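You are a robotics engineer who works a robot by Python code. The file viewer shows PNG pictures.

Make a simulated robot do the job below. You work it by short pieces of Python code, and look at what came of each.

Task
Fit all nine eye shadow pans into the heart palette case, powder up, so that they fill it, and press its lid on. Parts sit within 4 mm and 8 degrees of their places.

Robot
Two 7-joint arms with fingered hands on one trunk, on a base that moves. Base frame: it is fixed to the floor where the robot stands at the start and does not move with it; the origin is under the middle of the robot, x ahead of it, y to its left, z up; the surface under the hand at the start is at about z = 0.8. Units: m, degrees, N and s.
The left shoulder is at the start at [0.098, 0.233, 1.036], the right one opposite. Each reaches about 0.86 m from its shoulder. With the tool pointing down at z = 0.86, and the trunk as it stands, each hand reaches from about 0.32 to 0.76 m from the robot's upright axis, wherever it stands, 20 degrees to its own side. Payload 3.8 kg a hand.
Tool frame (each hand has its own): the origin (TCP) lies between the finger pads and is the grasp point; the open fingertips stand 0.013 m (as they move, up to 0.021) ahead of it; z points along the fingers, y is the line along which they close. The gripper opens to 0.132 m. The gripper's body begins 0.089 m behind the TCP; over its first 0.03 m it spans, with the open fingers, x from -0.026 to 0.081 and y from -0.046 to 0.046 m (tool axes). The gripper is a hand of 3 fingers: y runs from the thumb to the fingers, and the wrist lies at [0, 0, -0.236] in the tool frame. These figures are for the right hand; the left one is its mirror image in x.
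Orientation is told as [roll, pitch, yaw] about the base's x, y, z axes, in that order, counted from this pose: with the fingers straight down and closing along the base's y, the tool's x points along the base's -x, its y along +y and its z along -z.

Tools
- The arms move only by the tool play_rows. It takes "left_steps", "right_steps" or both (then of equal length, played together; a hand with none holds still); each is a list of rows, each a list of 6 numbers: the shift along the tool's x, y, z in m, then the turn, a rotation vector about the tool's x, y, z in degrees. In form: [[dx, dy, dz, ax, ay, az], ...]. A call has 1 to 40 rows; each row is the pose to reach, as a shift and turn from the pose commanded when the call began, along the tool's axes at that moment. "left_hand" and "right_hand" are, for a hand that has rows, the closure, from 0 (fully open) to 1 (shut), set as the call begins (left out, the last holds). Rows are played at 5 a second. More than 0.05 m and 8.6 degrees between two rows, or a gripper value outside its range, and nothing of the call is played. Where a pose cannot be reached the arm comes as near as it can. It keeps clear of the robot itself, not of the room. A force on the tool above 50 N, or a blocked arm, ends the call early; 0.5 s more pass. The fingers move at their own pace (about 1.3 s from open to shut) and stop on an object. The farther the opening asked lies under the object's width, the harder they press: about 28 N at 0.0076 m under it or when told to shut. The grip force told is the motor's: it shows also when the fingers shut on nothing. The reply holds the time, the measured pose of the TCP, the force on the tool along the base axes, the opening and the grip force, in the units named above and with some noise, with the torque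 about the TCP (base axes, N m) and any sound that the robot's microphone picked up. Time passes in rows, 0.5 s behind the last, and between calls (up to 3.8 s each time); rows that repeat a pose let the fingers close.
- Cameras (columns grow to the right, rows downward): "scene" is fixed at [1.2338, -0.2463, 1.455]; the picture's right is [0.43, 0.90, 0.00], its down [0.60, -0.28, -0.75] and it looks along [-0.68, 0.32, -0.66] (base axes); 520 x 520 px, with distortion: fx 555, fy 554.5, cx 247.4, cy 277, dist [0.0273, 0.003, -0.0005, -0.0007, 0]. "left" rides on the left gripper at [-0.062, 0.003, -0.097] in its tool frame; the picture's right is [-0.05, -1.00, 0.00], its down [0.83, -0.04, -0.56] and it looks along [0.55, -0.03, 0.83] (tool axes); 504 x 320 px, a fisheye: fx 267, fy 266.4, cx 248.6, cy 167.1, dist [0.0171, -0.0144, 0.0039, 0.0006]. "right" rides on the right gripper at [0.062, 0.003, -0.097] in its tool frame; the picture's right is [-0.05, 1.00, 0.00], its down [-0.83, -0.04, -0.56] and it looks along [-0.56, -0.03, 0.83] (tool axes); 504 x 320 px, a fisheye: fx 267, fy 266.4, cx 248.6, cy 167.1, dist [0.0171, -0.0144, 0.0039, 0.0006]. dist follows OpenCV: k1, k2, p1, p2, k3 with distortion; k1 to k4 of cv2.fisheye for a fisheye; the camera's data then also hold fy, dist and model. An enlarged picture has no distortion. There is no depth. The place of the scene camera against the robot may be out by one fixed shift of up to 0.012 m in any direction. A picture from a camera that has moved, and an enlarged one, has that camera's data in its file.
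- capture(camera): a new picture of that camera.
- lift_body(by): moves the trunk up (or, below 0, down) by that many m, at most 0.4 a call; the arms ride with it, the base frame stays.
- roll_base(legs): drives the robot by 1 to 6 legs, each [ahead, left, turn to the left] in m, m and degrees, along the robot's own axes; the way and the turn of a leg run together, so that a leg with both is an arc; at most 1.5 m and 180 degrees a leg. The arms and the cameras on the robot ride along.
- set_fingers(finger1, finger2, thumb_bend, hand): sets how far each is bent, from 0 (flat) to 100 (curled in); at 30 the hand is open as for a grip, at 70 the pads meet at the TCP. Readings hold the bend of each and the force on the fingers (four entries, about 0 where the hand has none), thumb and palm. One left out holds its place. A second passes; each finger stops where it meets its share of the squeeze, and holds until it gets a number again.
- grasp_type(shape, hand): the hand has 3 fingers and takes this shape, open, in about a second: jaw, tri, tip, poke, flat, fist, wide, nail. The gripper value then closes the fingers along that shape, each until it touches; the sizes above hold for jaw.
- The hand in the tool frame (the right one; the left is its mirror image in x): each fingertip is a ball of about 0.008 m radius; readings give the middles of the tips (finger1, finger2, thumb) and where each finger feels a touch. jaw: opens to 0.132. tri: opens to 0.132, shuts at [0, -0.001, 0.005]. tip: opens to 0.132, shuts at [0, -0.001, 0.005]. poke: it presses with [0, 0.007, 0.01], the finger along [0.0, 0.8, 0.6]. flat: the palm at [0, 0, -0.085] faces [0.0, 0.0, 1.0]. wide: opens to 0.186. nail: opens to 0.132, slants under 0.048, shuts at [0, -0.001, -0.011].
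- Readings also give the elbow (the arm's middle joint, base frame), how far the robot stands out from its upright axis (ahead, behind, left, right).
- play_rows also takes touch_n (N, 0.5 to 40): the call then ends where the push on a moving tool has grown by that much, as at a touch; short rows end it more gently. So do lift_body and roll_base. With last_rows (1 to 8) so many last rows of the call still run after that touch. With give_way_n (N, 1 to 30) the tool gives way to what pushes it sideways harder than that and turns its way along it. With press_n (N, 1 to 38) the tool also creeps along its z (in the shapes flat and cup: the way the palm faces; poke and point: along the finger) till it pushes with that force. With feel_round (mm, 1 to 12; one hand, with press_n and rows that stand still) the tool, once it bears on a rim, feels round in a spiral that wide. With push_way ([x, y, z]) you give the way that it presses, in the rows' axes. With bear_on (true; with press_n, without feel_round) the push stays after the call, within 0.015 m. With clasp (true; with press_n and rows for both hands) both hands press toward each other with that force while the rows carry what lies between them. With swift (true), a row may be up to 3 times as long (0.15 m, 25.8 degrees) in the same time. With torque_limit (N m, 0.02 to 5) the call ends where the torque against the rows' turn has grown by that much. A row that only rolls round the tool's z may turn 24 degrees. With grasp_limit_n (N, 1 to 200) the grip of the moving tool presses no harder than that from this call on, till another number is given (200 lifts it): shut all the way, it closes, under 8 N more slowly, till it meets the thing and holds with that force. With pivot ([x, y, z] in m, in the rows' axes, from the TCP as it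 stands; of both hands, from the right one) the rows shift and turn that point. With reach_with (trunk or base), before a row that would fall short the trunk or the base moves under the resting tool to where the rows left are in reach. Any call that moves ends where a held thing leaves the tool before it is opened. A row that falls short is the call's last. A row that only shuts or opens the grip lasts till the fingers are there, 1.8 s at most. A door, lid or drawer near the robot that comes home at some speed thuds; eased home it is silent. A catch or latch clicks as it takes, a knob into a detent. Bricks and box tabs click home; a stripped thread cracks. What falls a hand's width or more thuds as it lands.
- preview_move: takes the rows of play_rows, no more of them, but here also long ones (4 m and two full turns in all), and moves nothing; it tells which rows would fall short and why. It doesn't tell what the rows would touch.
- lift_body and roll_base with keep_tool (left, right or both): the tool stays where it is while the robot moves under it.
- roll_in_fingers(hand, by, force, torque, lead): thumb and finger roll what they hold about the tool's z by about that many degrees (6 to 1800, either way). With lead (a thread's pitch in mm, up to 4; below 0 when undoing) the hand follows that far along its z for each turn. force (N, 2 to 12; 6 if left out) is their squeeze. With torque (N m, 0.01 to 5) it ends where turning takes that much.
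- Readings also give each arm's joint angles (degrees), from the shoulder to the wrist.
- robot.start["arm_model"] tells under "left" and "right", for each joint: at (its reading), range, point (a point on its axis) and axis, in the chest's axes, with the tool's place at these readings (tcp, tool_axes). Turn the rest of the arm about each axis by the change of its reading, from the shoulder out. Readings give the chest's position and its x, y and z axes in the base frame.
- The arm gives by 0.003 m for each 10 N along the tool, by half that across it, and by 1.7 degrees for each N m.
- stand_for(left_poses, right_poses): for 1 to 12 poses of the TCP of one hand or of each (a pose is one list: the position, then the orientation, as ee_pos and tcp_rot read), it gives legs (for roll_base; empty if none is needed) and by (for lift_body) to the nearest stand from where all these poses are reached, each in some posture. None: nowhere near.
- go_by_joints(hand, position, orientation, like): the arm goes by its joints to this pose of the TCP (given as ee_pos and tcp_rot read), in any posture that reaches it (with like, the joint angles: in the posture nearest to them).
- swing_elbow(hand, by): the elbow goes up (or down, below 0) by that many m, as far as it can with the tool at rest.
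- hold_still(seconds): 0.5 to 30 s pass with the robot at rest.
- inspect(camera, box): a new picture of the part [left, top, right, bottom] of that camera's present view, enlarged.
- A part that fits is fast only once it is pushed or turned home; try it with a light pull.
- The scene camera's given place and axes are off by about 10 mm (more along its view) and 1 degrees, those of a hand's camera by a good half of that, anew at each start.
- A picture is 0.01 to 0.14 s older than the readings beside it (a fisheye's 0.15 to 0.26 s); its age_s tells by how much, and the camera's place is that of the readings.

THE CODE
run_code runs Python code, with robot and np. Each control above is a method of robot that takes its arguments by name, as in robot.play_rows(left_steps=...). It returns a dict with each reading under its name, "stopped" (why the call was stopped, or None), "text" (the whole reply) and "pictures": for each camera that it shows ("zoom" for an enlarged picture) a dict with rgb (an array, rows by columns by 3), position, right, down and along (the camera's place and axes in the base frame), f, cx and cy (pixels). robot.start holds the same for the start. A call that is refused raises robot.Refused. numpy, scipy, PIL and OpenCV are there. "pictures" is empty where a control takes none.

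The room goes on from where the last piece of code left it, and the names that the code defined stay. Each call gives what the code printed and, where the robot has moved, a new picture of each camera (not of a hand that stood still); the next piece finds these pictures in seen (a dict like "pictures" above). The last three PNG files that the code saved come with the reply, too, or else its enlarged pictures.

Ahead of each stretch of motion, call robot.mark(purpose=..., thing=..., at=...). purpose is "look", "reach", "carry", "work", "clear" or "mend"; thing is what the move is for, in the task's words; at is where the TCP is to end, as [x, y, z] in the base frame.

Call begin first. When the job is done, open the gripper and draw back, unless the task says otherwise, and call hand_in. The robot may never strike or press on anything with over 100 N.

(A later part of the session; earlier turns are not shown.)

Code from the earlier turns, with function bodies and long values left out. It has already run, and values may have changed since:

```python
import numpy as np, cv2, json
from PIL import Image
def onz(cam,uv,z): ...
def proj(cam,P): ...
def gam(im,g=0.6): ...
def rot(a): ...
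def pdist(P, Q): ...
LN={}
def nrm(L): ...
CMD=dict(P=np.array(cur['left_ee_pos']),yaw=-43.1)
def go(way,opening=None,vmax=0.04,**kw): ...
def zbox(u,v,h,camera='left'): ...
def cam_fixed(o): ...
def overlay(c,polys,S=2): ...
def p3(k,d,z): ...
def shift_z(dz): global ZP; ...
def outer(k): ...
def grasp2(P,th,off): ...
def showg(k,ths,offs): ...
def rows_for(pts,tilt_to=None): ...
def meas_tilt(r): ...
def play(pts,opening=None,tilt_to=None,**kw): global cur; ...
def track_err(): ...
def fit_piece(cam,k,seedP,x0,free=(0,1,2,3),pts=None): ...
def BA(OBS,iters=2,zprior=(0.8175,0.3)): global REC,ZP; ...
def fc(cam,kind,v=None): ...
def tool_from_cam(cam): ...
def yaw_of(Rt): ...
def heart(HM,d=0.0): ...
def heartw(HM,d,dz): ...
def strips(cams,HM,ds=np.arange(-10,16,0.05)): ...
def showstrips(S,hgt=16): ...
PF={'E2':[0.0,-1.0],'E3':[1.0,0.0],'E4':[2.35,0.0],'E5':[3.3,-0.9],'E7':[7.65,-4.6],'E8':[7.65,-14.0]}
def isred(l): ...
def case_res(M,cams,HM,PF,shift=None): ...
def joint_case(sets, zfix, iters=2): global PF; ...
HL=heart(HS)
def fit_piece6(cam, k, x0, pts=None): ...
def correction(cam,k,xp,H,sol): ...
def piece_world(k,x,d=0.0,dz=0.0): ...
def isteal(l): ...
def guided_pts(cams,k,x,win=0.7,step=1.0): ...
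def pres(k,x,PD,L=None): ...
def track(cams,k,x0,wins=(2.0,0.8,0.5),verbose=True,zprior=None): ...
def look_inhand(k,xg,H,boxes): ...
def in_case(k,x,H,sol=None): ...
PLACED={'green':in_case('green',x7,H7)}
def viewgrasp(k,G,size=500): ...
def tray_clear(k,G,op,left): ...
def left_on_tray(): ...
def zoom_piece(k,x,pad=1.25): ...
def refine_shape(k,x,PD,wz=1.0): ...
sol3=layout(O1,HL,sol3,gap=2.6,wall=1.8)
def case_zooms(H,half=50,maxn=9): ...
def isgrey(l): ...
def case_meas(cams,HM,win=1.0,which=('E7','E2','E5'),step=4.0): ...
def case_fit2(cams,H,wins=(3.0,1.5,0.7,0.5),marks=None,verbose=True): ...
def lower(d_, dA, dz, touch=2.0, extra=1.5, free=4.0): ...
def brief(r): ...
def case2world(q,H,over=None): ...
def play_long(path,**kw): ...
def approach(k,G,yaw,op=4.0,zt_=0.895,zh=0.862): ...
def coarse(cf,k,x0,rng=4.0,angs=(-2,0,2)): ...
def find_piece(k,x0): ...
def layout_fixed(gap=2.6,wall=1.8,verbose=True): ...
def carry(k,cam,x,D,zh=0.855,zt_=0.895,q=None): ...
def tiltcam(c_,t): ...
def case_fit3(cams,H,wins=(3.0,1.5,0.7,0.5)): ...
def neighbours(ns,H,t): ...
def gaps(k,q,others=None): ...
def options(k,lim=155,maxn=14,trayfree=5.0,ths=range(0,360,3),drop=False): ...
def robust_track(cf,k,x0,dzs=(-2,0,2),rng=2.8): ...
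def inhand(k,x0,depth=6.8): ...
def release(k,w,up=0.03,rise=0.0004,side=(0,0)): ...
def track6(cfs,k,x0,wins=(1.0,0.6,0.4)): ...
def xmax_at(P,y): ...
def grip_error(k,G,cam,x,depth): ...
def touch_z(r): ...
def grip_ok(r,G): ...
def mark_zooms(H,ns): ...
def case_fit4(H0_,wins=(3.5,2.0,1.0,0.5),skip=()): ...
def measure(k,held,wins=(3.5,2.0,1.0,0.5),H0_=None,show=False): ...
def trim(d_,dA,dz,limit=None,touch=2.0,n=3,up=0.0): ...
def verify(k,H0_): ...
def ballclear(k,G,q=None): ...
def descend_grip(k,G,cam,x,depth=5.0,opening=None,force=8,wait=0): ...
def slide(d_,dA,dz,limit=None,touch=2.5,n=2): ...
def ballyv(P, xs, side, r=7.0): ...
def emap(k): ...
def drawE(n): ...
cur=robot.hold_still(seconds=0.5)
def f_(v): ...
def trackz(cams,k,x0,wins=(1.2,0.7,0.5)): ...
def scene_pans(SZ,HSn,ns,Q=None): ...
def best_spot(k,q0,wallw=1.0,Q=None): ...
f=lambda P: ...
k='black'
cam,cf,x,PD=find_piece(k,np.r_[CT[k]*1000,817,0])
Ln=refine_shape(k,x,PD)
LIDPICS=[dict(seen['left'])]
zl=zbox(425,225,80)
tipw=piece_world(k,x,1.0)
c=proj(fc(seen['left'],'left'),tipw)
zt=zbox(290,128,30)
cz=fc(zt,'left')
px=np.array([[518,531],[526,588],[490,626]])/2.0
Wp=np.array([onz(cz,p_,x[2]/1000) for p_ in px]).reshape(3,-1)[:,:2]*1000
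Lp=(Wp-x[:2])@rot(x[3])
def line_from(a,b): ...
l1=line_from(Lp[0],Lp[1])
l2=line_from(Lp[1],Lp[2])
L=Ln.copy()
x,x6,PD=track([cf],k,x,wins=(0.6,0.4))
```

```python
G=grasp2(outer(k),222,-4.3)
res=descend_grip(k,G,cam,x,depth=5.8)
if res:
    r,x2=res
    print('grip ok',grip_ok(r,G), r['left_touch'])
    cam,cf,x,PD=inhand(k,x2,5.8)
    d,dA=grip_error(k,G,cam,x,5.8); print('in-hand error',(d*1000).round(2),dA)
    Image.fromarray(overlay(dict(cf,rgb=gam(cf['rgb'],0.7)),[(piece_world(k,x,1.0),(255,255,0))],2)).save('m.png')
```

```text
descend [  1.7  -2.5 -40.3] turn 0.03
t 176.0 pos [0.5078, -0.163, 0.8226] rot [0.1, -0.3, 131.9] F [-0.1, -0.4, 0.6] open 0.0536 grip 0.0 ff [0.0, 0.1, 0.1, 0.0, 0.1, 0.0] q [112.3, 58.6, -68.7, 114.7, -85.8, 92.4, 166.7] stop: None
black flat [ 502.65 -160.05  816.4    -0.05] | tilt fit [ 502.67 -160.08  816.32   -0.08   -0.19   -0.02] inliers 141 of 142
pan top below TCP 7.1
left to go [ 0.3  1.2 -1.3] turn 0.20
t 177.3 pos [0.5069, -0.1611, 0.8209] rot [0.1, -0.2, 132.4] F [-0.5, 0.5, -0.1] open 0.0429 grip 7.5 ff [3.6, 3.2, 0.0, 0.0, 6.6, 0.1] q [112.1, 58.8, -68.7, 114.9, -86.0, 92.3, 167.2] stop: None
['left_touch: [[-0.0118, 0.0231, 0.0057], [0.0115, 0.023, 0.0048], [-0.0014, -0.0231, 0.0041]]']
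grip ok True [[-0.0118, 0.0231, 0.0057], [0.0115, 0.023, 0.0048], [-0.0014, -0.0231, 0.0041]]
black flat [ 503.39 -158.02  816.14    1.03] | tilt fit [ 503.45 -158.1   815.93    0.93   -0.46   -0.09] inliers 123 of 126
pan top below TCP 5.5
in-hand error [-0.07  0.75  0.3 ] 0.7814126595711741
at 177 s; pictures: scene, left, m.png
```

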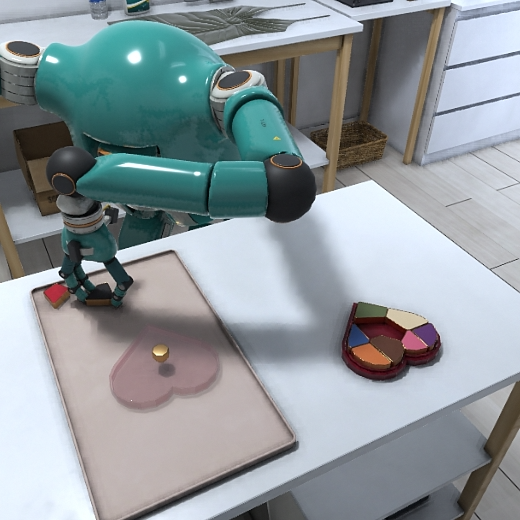

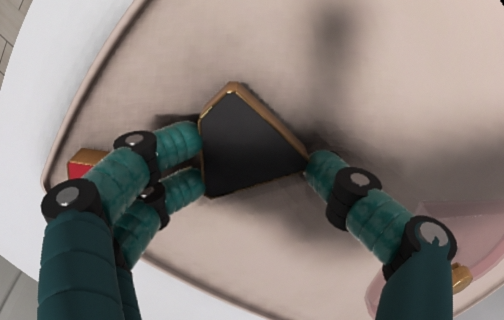

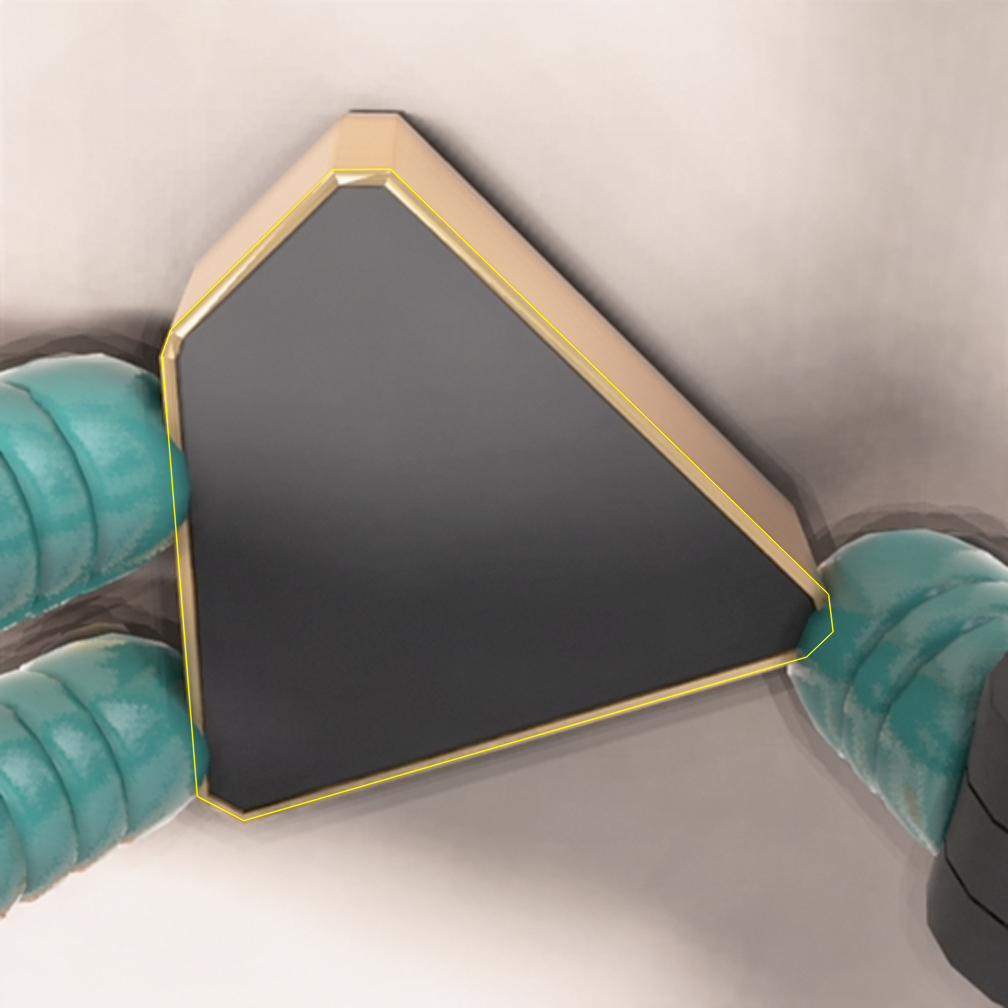

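```python
Pt,Rt=tool_from_cam(cam)
print([ (k_,cur[k_]) for k_ in cur if 'tip' in k_ and k_.startswith('left')])
def ball_local(cam,x,r):
    Pt,Rt=tool_from_cam(cam); key=[k_ for k_ in r if 'tip' in k_ and k_.startswith('left')][0]
    T=np.array(r[key]); W=(T@Rt.T+Pt)*1000
    return (W[:,:2]-x[:2])@rot(x[3]), W[:,2]-x[2]
BL,bz=ball_local(cam,x,cur); print(BL.round(1),bz.round(1), pdist(outer(k),BL).round(1))
def clear_at(k,q,BL):
    B=BL@rot(q[0]).T+q[1:]
    o={n:pdist(outer(n)@rot(qq[0]).T+qq[1:],B).round(1).tolist() for n,qq in PLACED.items() if pdist(outer(n)@rot(qq[0]).T+qq[1:],B).min()<14}
    gaps(k,q); print('   wall',round(-pdist(HL,outer(k)@rot(q[0]).T+q[1:]).max(),2),'balls',o)
for q_ in ([182.3,-7.6,-17.8],[182,-7.4,-17.0],[182,-7.3,-16.4],[181.5,-7.3,-16.8]):
    print(q_); clear_at(k,np.array(q_,float),BL)
```

```text
[('left_fingertips', [[-0.0118, 0.0289, 0.0044], [0.0119, 0.0288, 0.0051], [-0.001, -0.0307, 0.004]])]
[[-25.3 -12.9]
 [ -9.6 -30.7]
 [ 26.7  18.2]] [1.2 0.4 1.5] [6.2 6.5 6.5]
[182.3, -7.6, -17.8]
   gaps {'green': 0.51, 'blue': 2.11, 'brown': 0.12}
   wall -0.27 balls {'green': [33.1, 11.4, 9.9], 'cream': [28.9, 7.8, 60.4], 'blue': [31.6, 48.9, 13.5], 'brown': [9.0, 32.6, 52.9]}
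[182, -7.4, -17.0]
   gaps {'green': 0.46, 'blue': 2.97, 'brown': -0.09}
   wall 0.46 balls {'green': [33.1, 11.6, 9.0], 'cream': [28.4, 7.2, 59.5], 'blue': [32.3, 49.7, 13.6], 'brown': [9.3, 33.0, 52.7]}
[182, -7.3, -16.4]
   gaps {'green': 0.31, 'cream': 4.93, 'blue': 3.57, 'brown': -0.19}
   wall 0.95 balls {'green': [32.9, 11.6, 8.4], 'cream': [27.8, 6.6, 58.9], 'blue': [32.9, 50.3, 13.7], 'brown': [9.7, 33.4, 52.6]}
[181.5, -7.3, -16.8]
   gaps {'green': 0.31, 'blue': 3.26, 'brown': -0.2}
   wall 0.71 balls {'green': [33.3, 12.0, 8.6], 'cream': [28.4, 7.1, 59.1], 'blue': [32.3, 49.8, 13.8], 'brown': [9.2, 32.8, 52.8]}
at 177 s; pictures: none, as the robot has not moved
```

```python
qb=np.array([182.2,-7.7,-17.5])
held=carry(k,cam,x,-179.0,zh=0.850,zt_=0.895,q=qb)
assert not cur['stopped']
cam,x,H,NB,held=measure(k,held,show=True)
d_,dA,hgt=correction(cam,k,x,H,{k:qb})
```

```text
29 rows
t 183.2 pos [0.7614, 0.2065, 0.8469] rot [-0.2, 0.0, -45.7] F [0.4, -0.4, 1.0] open 0.0422 grip 7.7 ff [3.5, 3.4, 0.1, 0.1, 6.3, 0.1] q [89.0, 123.4, -70.7, 104.8, -69.2, 76.4, -87.8] stop: None
case [771.62 224.48   0.76 816.98   0.21  -0.02] sd [0.19 0.16 0.04 0.08 0.06 0.08] n 69 segs [0, 1, 2, 7, 8, 9, 10, 11, 12] {'green': (41, [0.19, -0.06, 0.04]), 'purple': (35, [0.12, 0.09, 0.19]), 'pink': (44, [-0.47, 0.19, 0.24]), 'orange': (37, [-0.05, 0.02, -0.14]), 'blue': (59, [0.03, 0.0, -0.15]), 'brown': (63, [-0.06, 0.2, 0.08])}
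moved in the hand [ 0.41 -0.23  0.34  0.61]
black flat [ 766.44  206.    843.37 -176.26] 0.013 | tilt fit [ 766.45  205.99  843.39 -176.22   -0.12    0.05] 0.015 n 126
black in case [-177.02   -5.43  -18.4 ] error: turn 1.22 [2.43 0.58] top over rim 26.39 wall gap 0.79
   gaps {'green': 2.57, 'blue': 1.46, 'brown': -1.86}
shift [-2.25  0.94] turn -0.78 pan top over rim 26.4
at 183 s; pictures: scene, left, m.png
```

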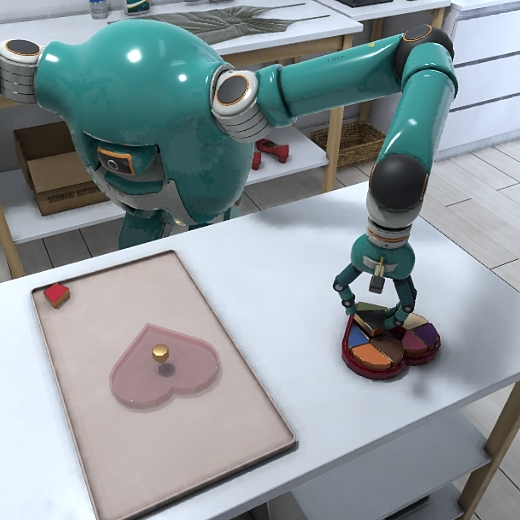

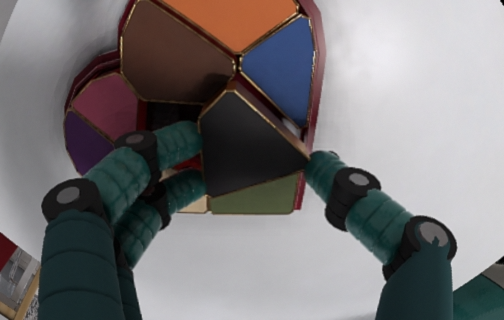

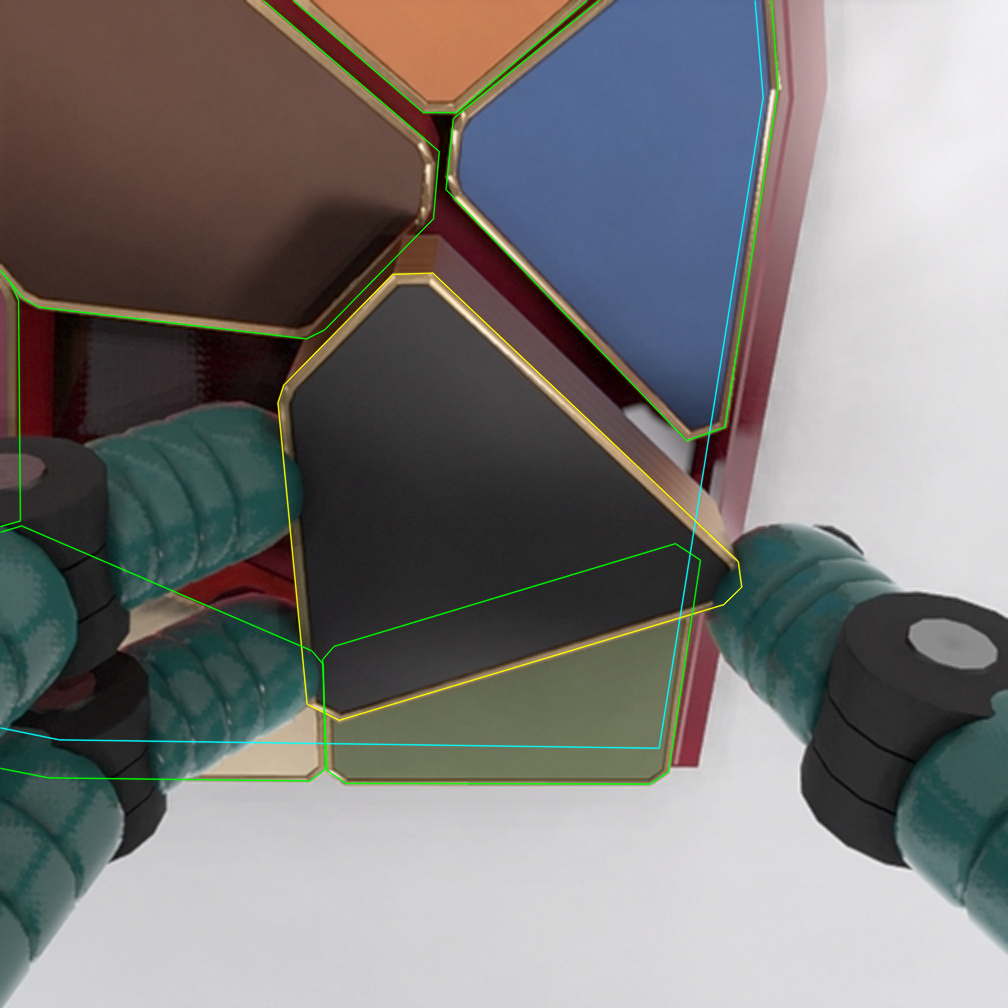

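```python
robot.mark(purpose='carry',thing='black eye shadow pan',at=[0.759,0.2075,0.829])
r=slide(d_,dA,4.6,n=4)
cam,x,H,NB,held=measure(k,held,wins=(2.5,1.5,0.7,0.5),H0_=H,show=True)
d_,dA,hgt=correction(cam,k,x,H,{k:qb})
```

```text
t 185.6 pos [0.7569, 0.2084, 0.846] rot [-0.2, -0.1, -46.8] F [-0.3, 0.2, 0.5] open 0.0422 grip 7.7 ff [3.5, 3.3, 0.0, 0.1, 6.1, 0.0] q [88.8, 123.9, -71.1, 105.4, -69.2, 75.7, -88.8] stop: None
['left_mean force: [-0.14, -0.03, -0.02]', 'left_touch: [[-0.0114, 0.023, 0.0053], [0.0107, 0.0217, 0.0056], [-0.0025, -0.0243, 0.0046]]']
case [772.12 224.61   0.66 818.41   0.18  -0.16] sd [0.2  0.16 0.04 0.08 0.06 0.08] n 55 segs [0, 1, 2, 7, 8, 10, 11, 12] {'green': (40, [0.21, -0.08, 0.05]), 'purple': (37, [0.1, 0.12, 0.31]), 'pink': (45, [-0.45, 0.15, 0.31]), 'blue': (59, [0.03, -0.05, -0.14]), 'brown': (69, [-0.02, 0.23, 0.11])}
moved in the hand [-0.   -0.01  0.02  0.01]
black flat [ 764.21  207.52  842.28 -177.36] 0.014 | tilt fit [ 764.22  207.51  842.31 -177.33   -0.09   -0.  ] 0.016 n 125
black in case [-178.02   -8.1   -17.  ] error: turn 0.22 [-0.24  1.99] top over rim 23.87 wall gap -0.04
   gaps {'green': -0.19, 'blue': 3.14, 'brown': 0.84}
shift [ 0.4  -0.52] turn 0.22 pan top over rim 23.9
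at 186 s; pictures: scene, m.png
```

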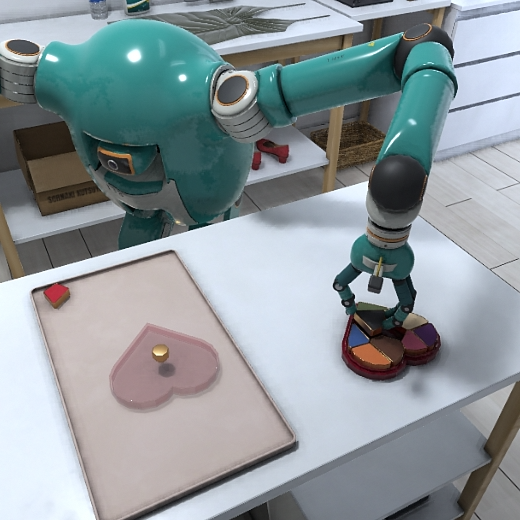

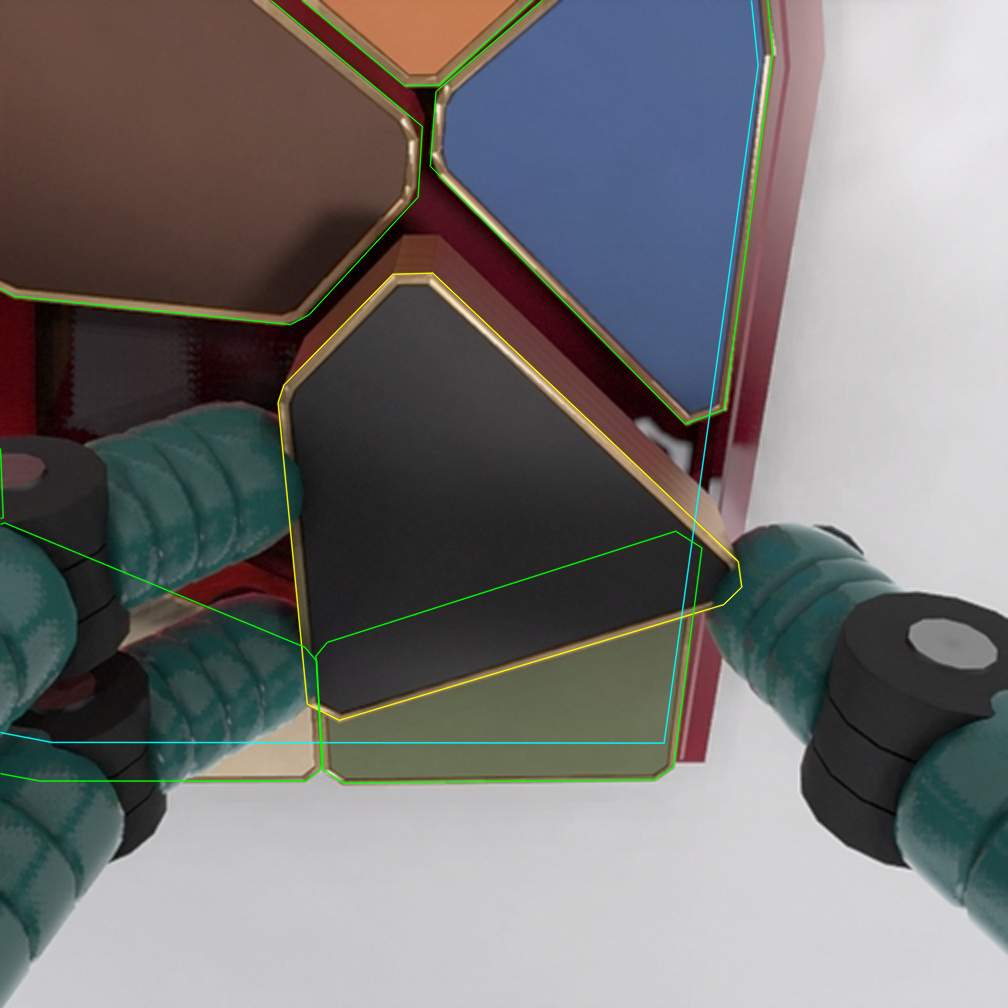

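```python
qb=np.array([182.2,-7.55,-17.6])
d_,dA,hgt=correction(cam,k,x,H,{k:qb})
r=trim(d_,dA,8.5,touch=2.0,n=3)
cam,x,H,NB,held=measure(k,held,wins=(2.5,1.5,0.7,0.5),H0_=H,show=True)
d_,dA,hgt=correction(cam,k,x,H,{k:qb})
```

```text
shift [ 0.55 -0.62] turn 0.22 pan top over rim 23.9
t 189.0 pos [0.758, 0.2086, 0.8379] rot [-0.2, -0.1, -46.8] F [-0.5, 0.1, -0.2] open 0.0422 grip 8.2 ff [3.6, 3.2, 0.0, 0.0, 6.0, 0.1] q [88.1, 123.5, -71.8, 105.7, -69.6, 74.1, -88.6] stop: None
['left_mean force: [0.36, 0.07, -0.18]', 'left_touch: [[-0.0125, 0.0231, 0.0054], [0.0111, 0.0222, 0.0054], [-0.0034, -0.0235, 0.0042]]']
case [770.79 224.56   0.64 817.22   0.3   -0.16] sd [0.17 0.15 0.04 0.08 0.06 0.07] n 51 segs [0, 1, 2, 7, 8, 9, 10, 11] {'green': (47, [0.28, -0.16, 0.03]), 'purple': (34, [0.17, 0.12, 0.32]), 'pink': (45, [-0.4, 0.17, 0.33]), 'blue': (59, [0.03, -0.0, -0.16]), 'brown': (70, [-0.06, 0.32, 0.12])}
moved in the hand [-0.13  0.06 -0.29  0.05]
black flat [ 762.78  206.95  831.99 -177.27] 0.015 | tilt fit [ 762.76  207.01  831.82 -177.19    0.09    0.46] 0.013 n 126
black in case [-177.91   -8.2   -17.52] error: turn 0.33 [-0.35  1.46] top over rim 14.77 wall gap -0.49
   gaps {'green': -0.01, 'blue': 2.61, 'brown': 1.03}
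shift [ 0.65 -0.08] turn 0.11 pan top over rim 14.8
at 189 s; pictures: scene, left, m.png
```

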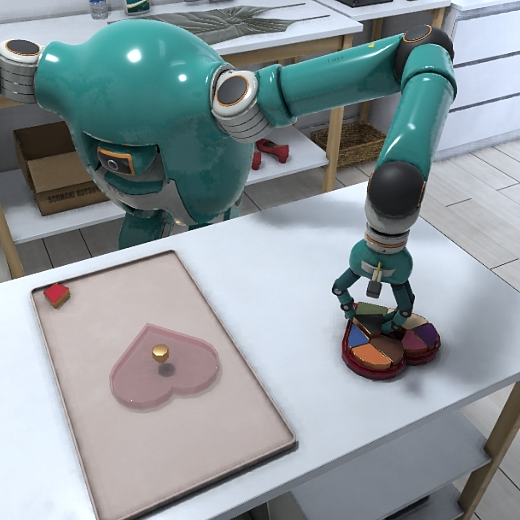

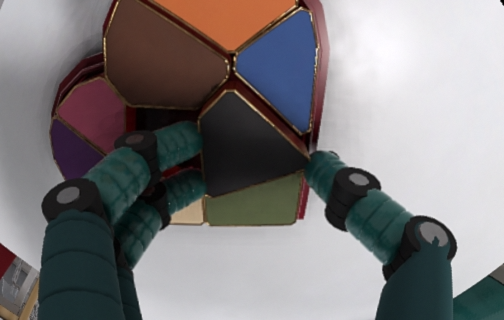

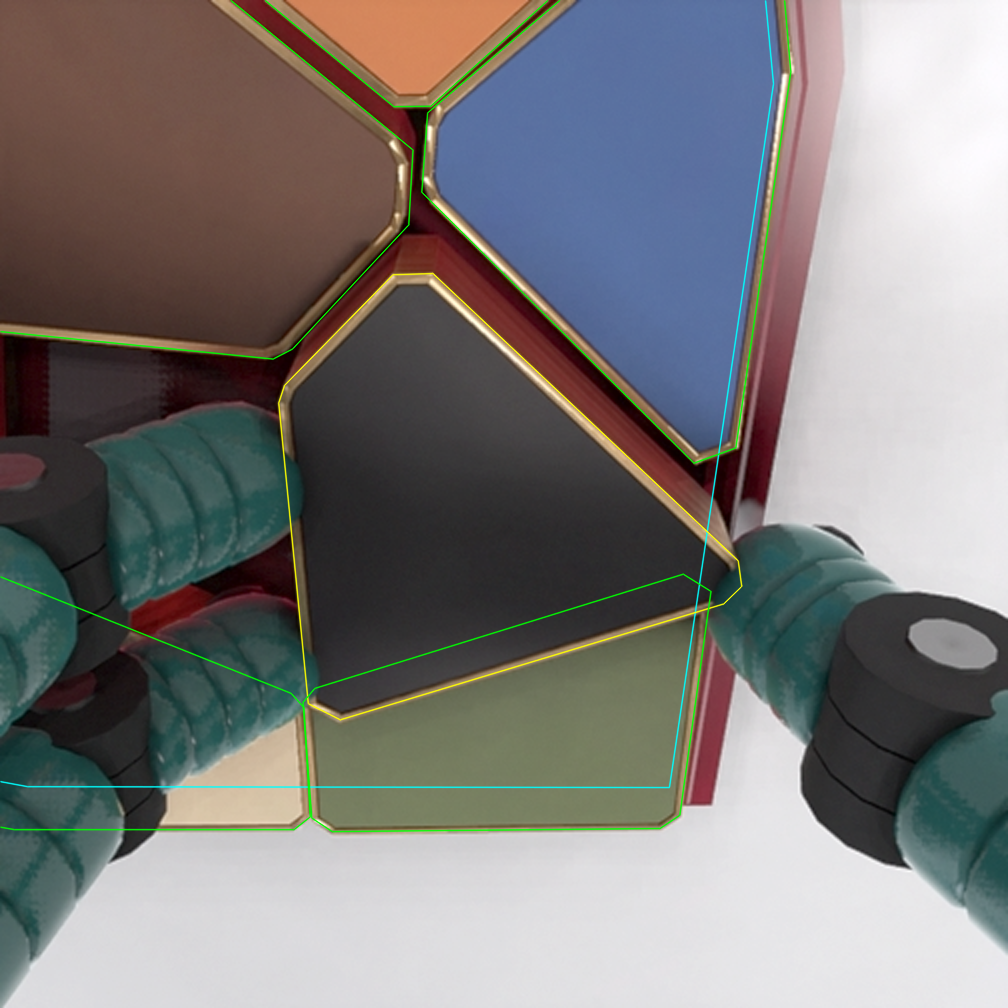

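```python
qb=np.array([182.1,-7.25,-17.4])
d_,dA,hgt=correction(cam,k,x,H,{k:qb})
r=trim(d_,dA,7.8,touch=2.0,n=3)
cam,x,H,NB,held=measure(k,held,wins=(2.5,1.5,0.7,0.5),H0_=H,show=True)
d_,dA,hgt=correction(cam,k,x,H,{k:qb})
```

```text
shift [0.95 0.13] turn 0.01 pan top over rim 14.8
t 190.2 pos [0.7582, 0.2107, 0.8358] rot [-0.2, 0.0, -46.9] F [-2.5, 2.3, 0.7] open 0.037 grip 8.1 ff [3.3, 2.2, 0.1, 0.0, 7.0, 0.1] q [88.0, 123.6, -72.0, 105.6, -69.4, 74.0, -89.1] stop: stopped in row 3 (left hand): the force on the tool changed by as much as was asked; the c
['left_touch: [[-0.0121, 0.0204, 0.0058], [0.0113, 0.0184, 0.0046], [-0.004, -0.0241, 0.0046]]']
case [771.79 225.03   0.65 817.22   0.16  -0.17] sd [0.18 0.16 0.04 0.08 0.06 0.08] n 58 segs [0, 1, 2, 7, 8, 10, 11] {'green': (41, [-0.4, -0.55, 0.03]), 'purple': (35, [0.1, 0.12, 0.24]), 'pink': (46, [-0.32, 0.13, 0.21]), 'blue': (47, [1.3, 0.36, -0.84]), 'brown': (35, [0.96, 0.59, -0.86])}
moved in the hand [ 1.47 -4.63  1.03  5.22]
black flat [ 765.18  204.38  832.19 -172.22] 0.025 | tilt fit [ 764.99  204.67  831.37 -172.12    1.51    0.67] 0.022 n 122
black in case [-172.87   -6.84  -20.58] error: turn 5.37 [ 1.02 -1.59] top over rim 14.97 wall gap -1.99
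   gaps {'green': 0.67, 'blue': -0.39, 'brown': -0.63}
shift [0.21 3.7 ] turn -5.03 pan top over rim 15.0
at 190 s; pictures: scene, left, m.png
```

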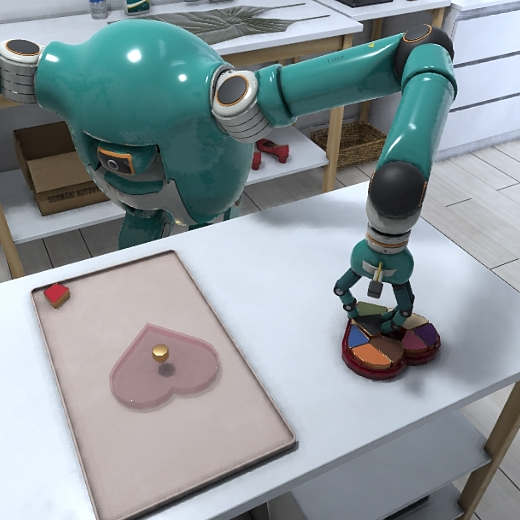

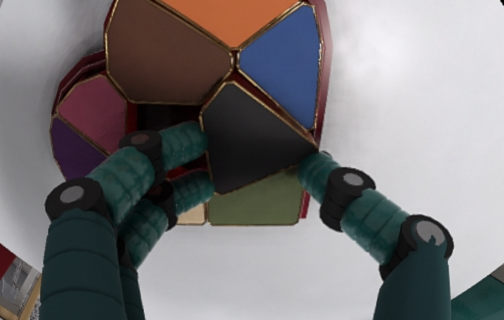

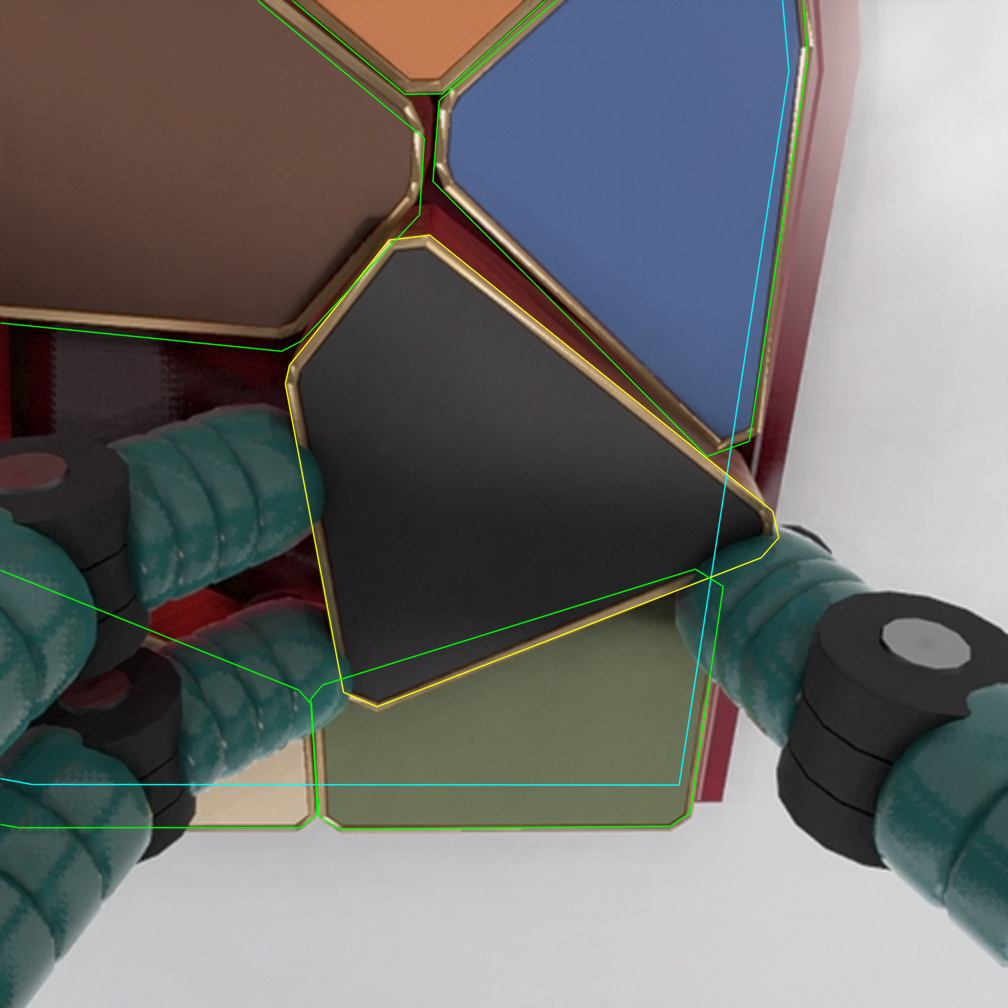

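```python
p=CMD['P'].copy(); yw=CMD['yaw']
yv=np.array([-np.sin(np.radians(yw)),np.cos(np.radians(yw))]); print('fingers side',yv)
robot.mark(purpose='mend',thing='black eye shadow pan',at=[float(v) for v in p])
p1=p+np.r_[-yv*0.0012,0]
r=play([np.r_[p,yw],np.r_[p1,yw]]+[np.r_[p1,yw]]*4,opening=0.051)
H,t,NB=case_fit4(H,(2.5,1.5,0.7,0.5))
xg=case2world(np.array([184,-7.3,-18.5]),H); cf=tiltcam(fc(zbox(255,145,90),'left'),t)
x,x6,PD=robust_track(cf,k,xg); q=in_case(k,x,H); gaps(k,q,{**PLACED,**NB})
print('   corner heights',(piece_world(k,x6,1.0)[:,2]*1000-H['zr']).round(1))
W_=tiltcam(fc(zbox(252,150,110),'left'),t)
Image.fromarray(overlay(dict(W_,rgb=gam(W_['rgb'],0.75)),[(heartw(H,*PF['E2']),(0,255,255)),(piece_world(k,x6,1.0),(255,255,0))],2)).save('m.png')
```

```text
fingers side [0.72430839 0.68947615]
t 192.2 pos [0.759, 0.2072, 0.8363] rot [-0.1, 0.0, -46.4] F [0.5, -1.6, 1.4] open 0.051 grip 0.0 ff [0.0, 2.9, 0.0, 0.1, 0.1, 0.0] q [87.9, 123.1, -71.7, 105.5, -69.7, 74.1, -88.2] stop: None
case [771.98 224.01   0.63 817.22   0.18  -0.15] sd [0.13 0.14 0.03 0.08 0.06 0.05] n 61 segs [0, 1, 2, 7, 8, 9, 10, 11] {'green': (61, [-0.65, -0.61, 0.05]), 'purple': (31, [0.18, 0.1, 0.22]), 'pink': (41, [-0.45, 0.16, 0.25]), 'orange': (36, [0.13, 0.03, -0.13]), 'blue': (57, [1.13, 0.41, -0.45]), 'brown': (37, [0.68, 0.46, -0.94])}
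black flat [764.14 206.6  824.35 182.83] | tilt fit [765.55 205.84 825.89 184.93  -5.34   6.56] inliers 103 of 107
black in case [-177.8    -8.03  -17.33] error: turn 0.44 [-0.17  1.66] top over rim 7.13 wall gap -0.24
   gaps {'green': 0.35, 'blue': 3.27, 'brown': 1.01}
   corner heights [ 6.6  5.3  5.3  6.   6.6 12.3 12.5 12.3  7.1]
at 192 s; pictures: scene, left, m.png
```

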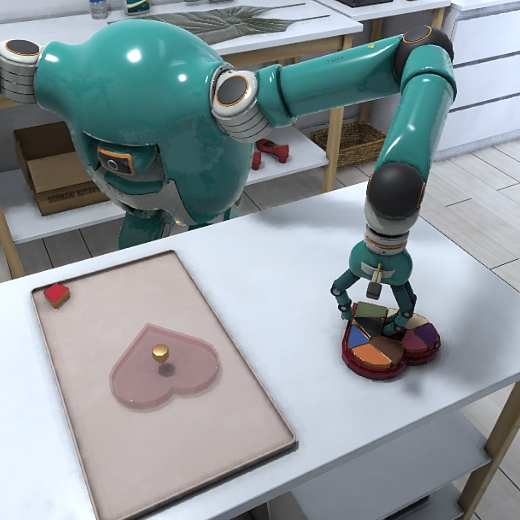

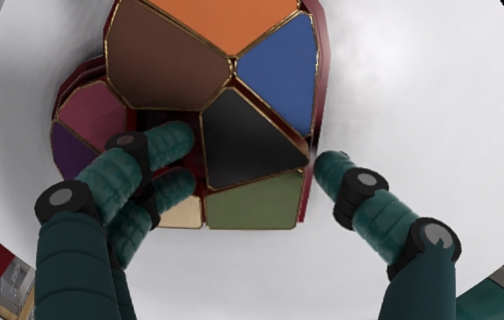

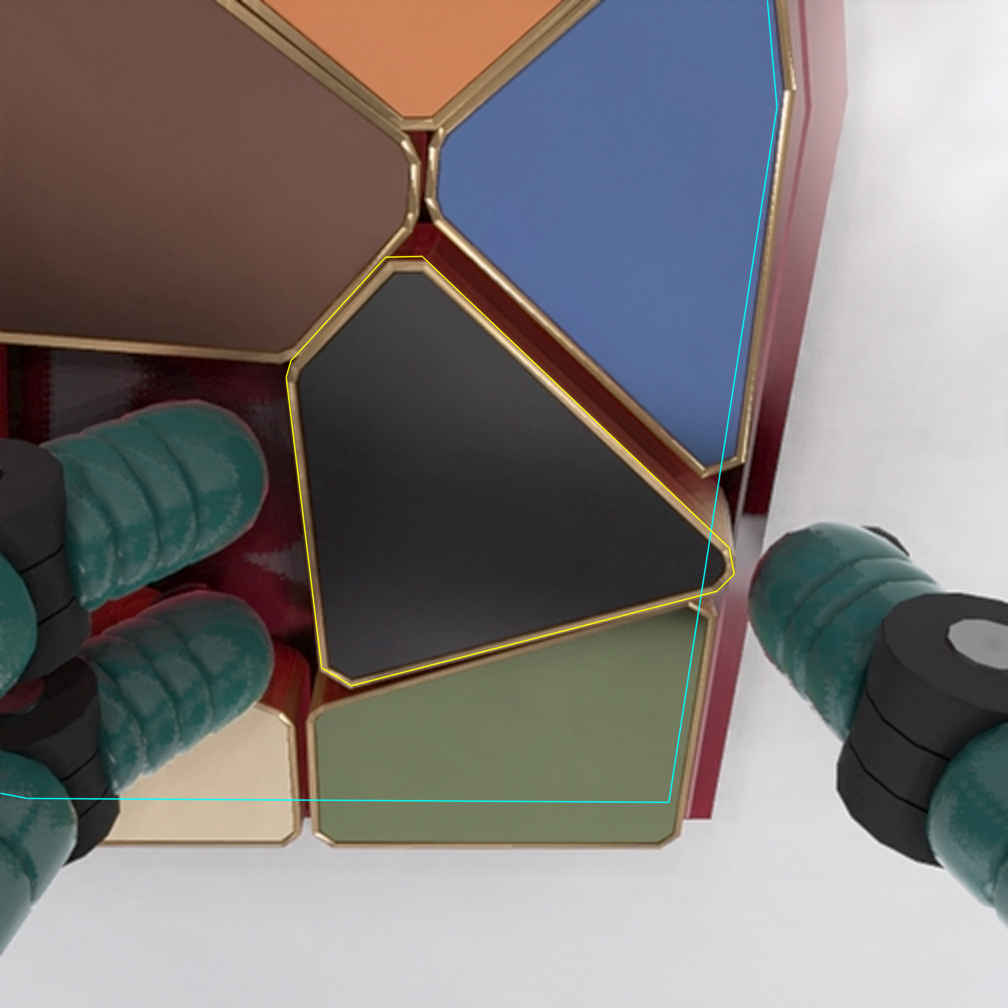

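```python
cam=zbox(255,145,90); Pt,Rt=tool_from_cam(cam)
T=np.array(cur['left_fingertips']); print(T, cur['left_touch'])
Wp=piece_world(k,x6,1.0); print('pan corners in tool frame (mm)\n',((Wp-Pt)@Rt*1000).round(1))
Wt=(T@Rt.T+Pt)*1000; Bc=(Wt[:,:2]-[H['x'],H['y']])@rot(H['a']); print('tips in case',Bc.round(1),(Wt[:,2]-H['zr']).round(1))
Q={**PLACED,**NB}
print({n:pdist(outer(n)@rot(qq[0]).T+qq[1:],Bc).round(1).tolist() for n,qq in Q.items() if pdist(outer(n)@rot(qq[0]).T+qq[1:],Bc).min()<14})
Wc=(Wp[:,:2]*1000-[H['x'],H['y']])@rot(H['a']); print('top corners to wall',pdist(HL,Wc).round(1))
n6=np.cross(Wp[3]-Wp[0],Wp[6]-Wp[0]); n6/=np.linalg.norm(n6); n6*=np.sign(n6[2]); Wb=Wp-n6*0.0135
Wbc=(Wb[:,:2]*1000-[H['x'],H['y']])@rot(H['a']); print('bottom corners to wall',pdist(HL,Wbc).round(1),(Wb[:,2]*1000-H['zr']).round(1))
sz=zbox(391,340,55,'scene'); Image.fromarray(gam(sz['rgb'],0.7)).save('s.png')
```

```text
[[-0.0118  0.0329  0.0048]
 [ 0.0117  0.0339  0.0044]
 [-0.0001 -0.0351  0.004 ]] [None, [0.0159, 0.0403, 0.0101], None]
pan corners in tool frame (mm)
 [[-31.8  14.1  12.5]
 [-20.5  23.7  13.8]
 [-18.7  24.3  13.8]
 [ 17.8  21.9  13.1]
 [ 19.9  18.3  12.6]
 [  0.3 -21.8   7. ]
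 [ -2.  -23.2   6.8]
 [ -5.1 -22.1   7. ]
 [-32.2  10.6  12. ]]
tips in case [[ 20.5  -2.3]
 [  5.2  15.6]
 [-37.4 -40. ]] [14.3 14.7 15.3]
{'green': [35.9, 16.0, 13.3], 'cream': [28.4, 6.8, 64.5], 'brown': [9.2, 32.7, 57.6]}
top corners to wall [-36.6 -43.7 -44.  -29.2 -27.   -1.8  -0.3  -1.3 -33.1]
bottom corners to wall [-34.6 -44.6 -45.2 -29.  -26.8   0.2   1.6   0.7 -31.1] [-6.7 -8.  -8.1 -7.3 -6.8 -1.1 -0.9 -1.1 -6.2]
at 192 s; pictures: s.png
```

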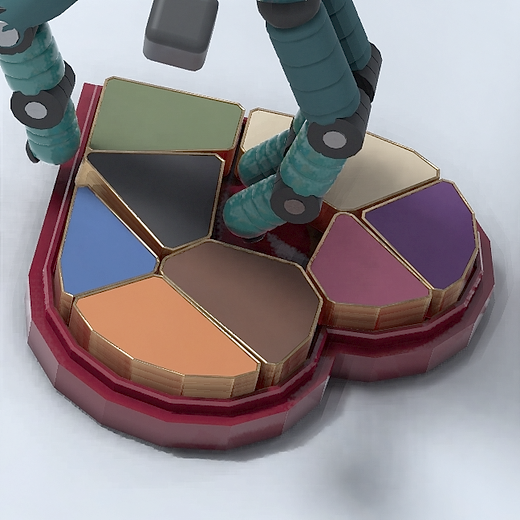

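```python
p=CMD['P'].copy(); yw=CMD['yaw']
yv=np.array([-np.sin(np.radians(yw)),np.cos(np.radians(yw))]); xv=-np.array([np.cos(np.radians(yw)),np.sin(np.radians(yw))])
p1=p+np.r_[yv*0.0020-xv*0.0012,0]; p2=p+np.r_[yv*0.0028-xv*0.0012,0]
robot.mark(purpose='mend',thing='black eye shadow pan',at=[float(v) for v in p2])
r=play([np.r_[p1,yw]]+[np.r_[p2,yw]]*5,opening=0.0435)
def look_piece(k,H,qg,half=110,c=(252,150)):
    H,t,NB=case_fit4(H,(2.5,1.5,0.7,0.5))
    xg=case2world(np.array(qg,float),H); cf=tiltcam(fc(zbox(c[0],c[1],90),'left'),t)
    x,x6,PD=robust_track(cf,k,xg); q=in_case(k,x,H); gaps(k,q,{**PLACED,**NB})
    print('   corner heights',(piece_world(k,x6,1.0)[:,2]*1000-H['zr']).round(1))
    W_=tiltcam(fc(zbox(c[0],c[1],half),'left'),t)
    Image.fromarray(overlay(dict(W_,rgb=gam(W_['rgb'],0.75)),[(heartw(H,*PF['E2']),(0,255,255)),(piece_world(k,x6,1.0),(255,255,0))],2)).save('m.png')
    sz=zbox(391,340,55,'scene'); Image.fromarray(gam(sz['rgb'],0.7)).save('s.png')
    return H,t,NB,x,x6,q
H,t,NB,x,x6,q=look_piece(k,H,[184,-7.3,-17.8])
```

```text
t 193.9 pos [0.7613, 0.2091, 0.834] rot [-0.2, 0.0, -46.3] F [-2.2, -0.2, 0.7] open 0.0423 grip 1.3 ff [0.6, 0.0, 0.0, 0.0, 2.3, 0.1] q [87.8, 123.0, -71.9, 105.0, -69.6, 74.0, -88.7] stop: None
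case [769.89 223.87   0.64 816.65   0.24  -0.07] sd [0.12 0.14 0.04 0.08 0.06 0.05] n 57 segs [0, 1, 2, 7, 8, 9, 10, 11] {'green': (59, [-0.6, -0.6, -0.02]), 'purple': (32, [0.19, 0.06, 0.19]), 'pink': (43, [-0.38, 0.14, 0.22]), 'blue': (56, [1.16, 0.46, -0.48]), 'brown': (46, [-0.46, 0.99, -0.8])}
black flat [762.59 208.42 823.87 181.82] | tilt fit [763.86 207.8  824.97 183.53  -4.68   5.5 ] inliers 93 of 96
black in case [-178.82   -7.48  -15.37] error: turn -0.58 [0.38 3.61] top over rim 7.22 wall gap 1.62
   gaps {'green': 0.26, 'cream': 3.96, 'blue': 4.81, 'brown': 1.0}
   corner heights [ 6.7  5.6  5.5  5.9  6.4 11.4 11.6 11.4  7.2]
at 194 s; pictures: scene, left, m.png, s.png
```

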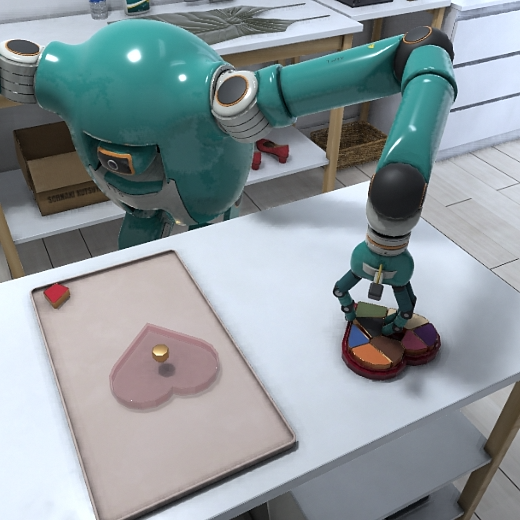

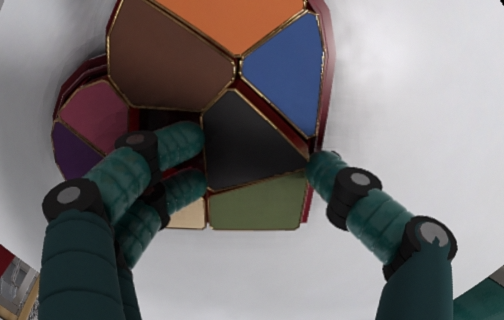

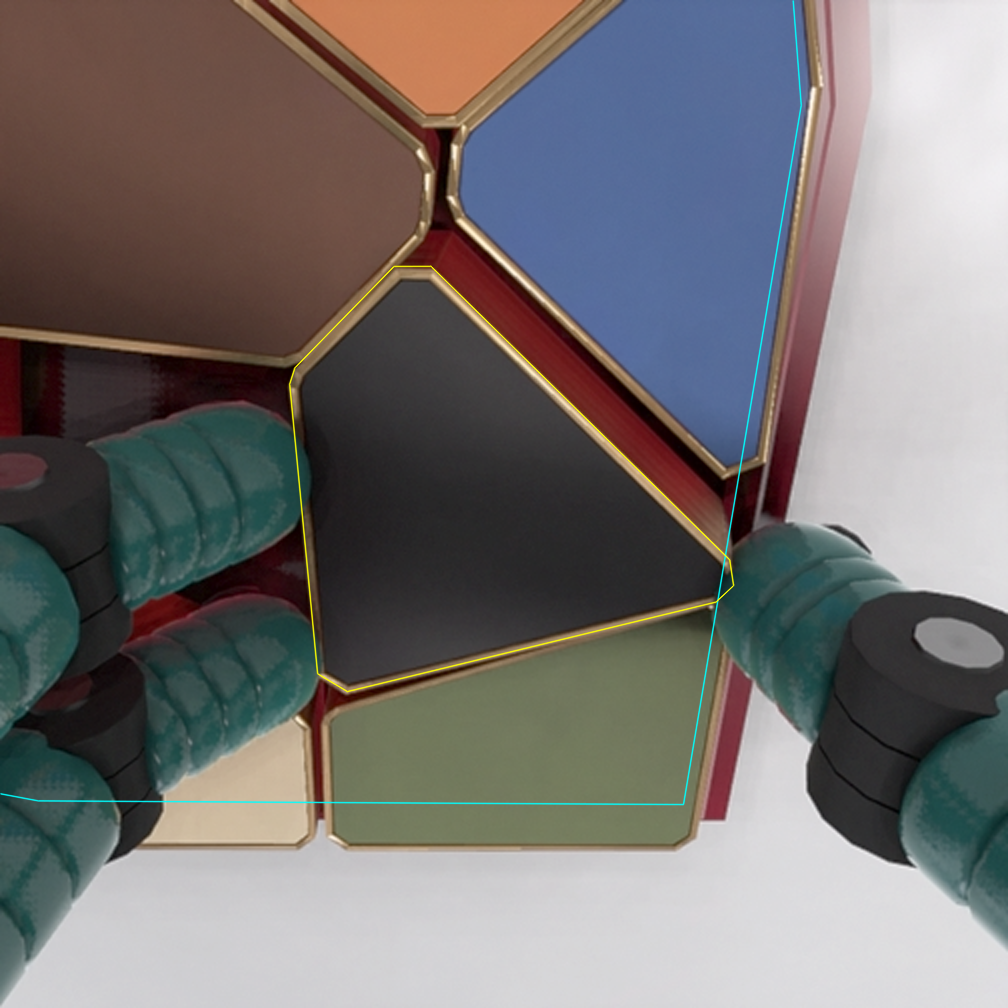

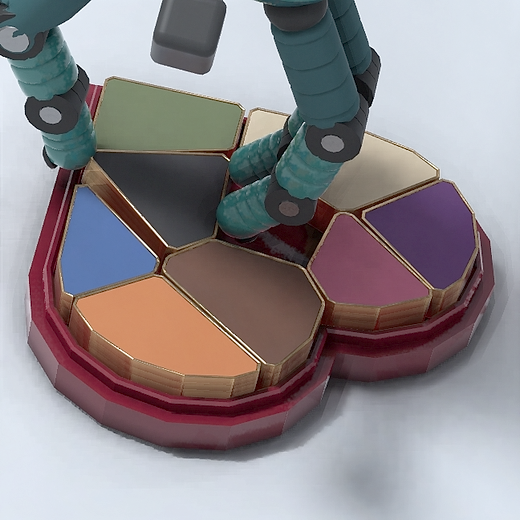

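```python
p=CMD['P'].copy(); yw=CMD['yaw']
p1=p+np.r_[-yv*0.0010,0]
r=play([np.r_[p1,yw]]*5,opening=0.0485)
H,t,NB,x,x6,q=look_piece(k,H,q)
```

```text
t 195.0 pos [0.7603, 0.2084, 0.8347] rot [-0.2, 0.0, -46.3] F [-0.5, -0.3, 0.5] open 0.048 grip 0.1 ff [0.0, 0.1, 0.0, 0.0, 0.1, 0.0] q [87.8, 123.0, -71.8, 105.1, -69.6, 74.0, -88.4] stop: None
case [771.78 222.97   0.66 816.39   0.13  -0.19] sd [0.13 0.14 0.04 0.08 0.06 0.05] n 58 segs [0, 1, 2, 7, 8, 9, 10, 11] {'green': (63, [-0.59, -0.58, -0.04]), 'pink': (41, [-0.39, 0.13, 0.21]), 'orange': (36, [0.15, 0.06, -0.13]), 'blue': (56, [1.14, 0.44, -0.46]), 'brown': (47, [-0.32, 0.91, -0.83])}
black flat [ 764.54  205.63  822.5  -176.47] | tilt fit [ 764.55  205.6   822.59 -176.48   -0.1    -0.17] inliers 138 of 142
black in case [-177.13   -7.45  -17.25] error: turn 1.11 [0.41 1.73] top over rim 6.11 wall gap 0.18
   gaps {'green': 0.52, 'blue': 3.48, 'brown': 0.81}
   corner heights [6.3 6.3 6.3 6.1 6.1 6.2 6.2 6.2 6.3]
at 195 s; pictures: scene, left, m.png, s.png
```

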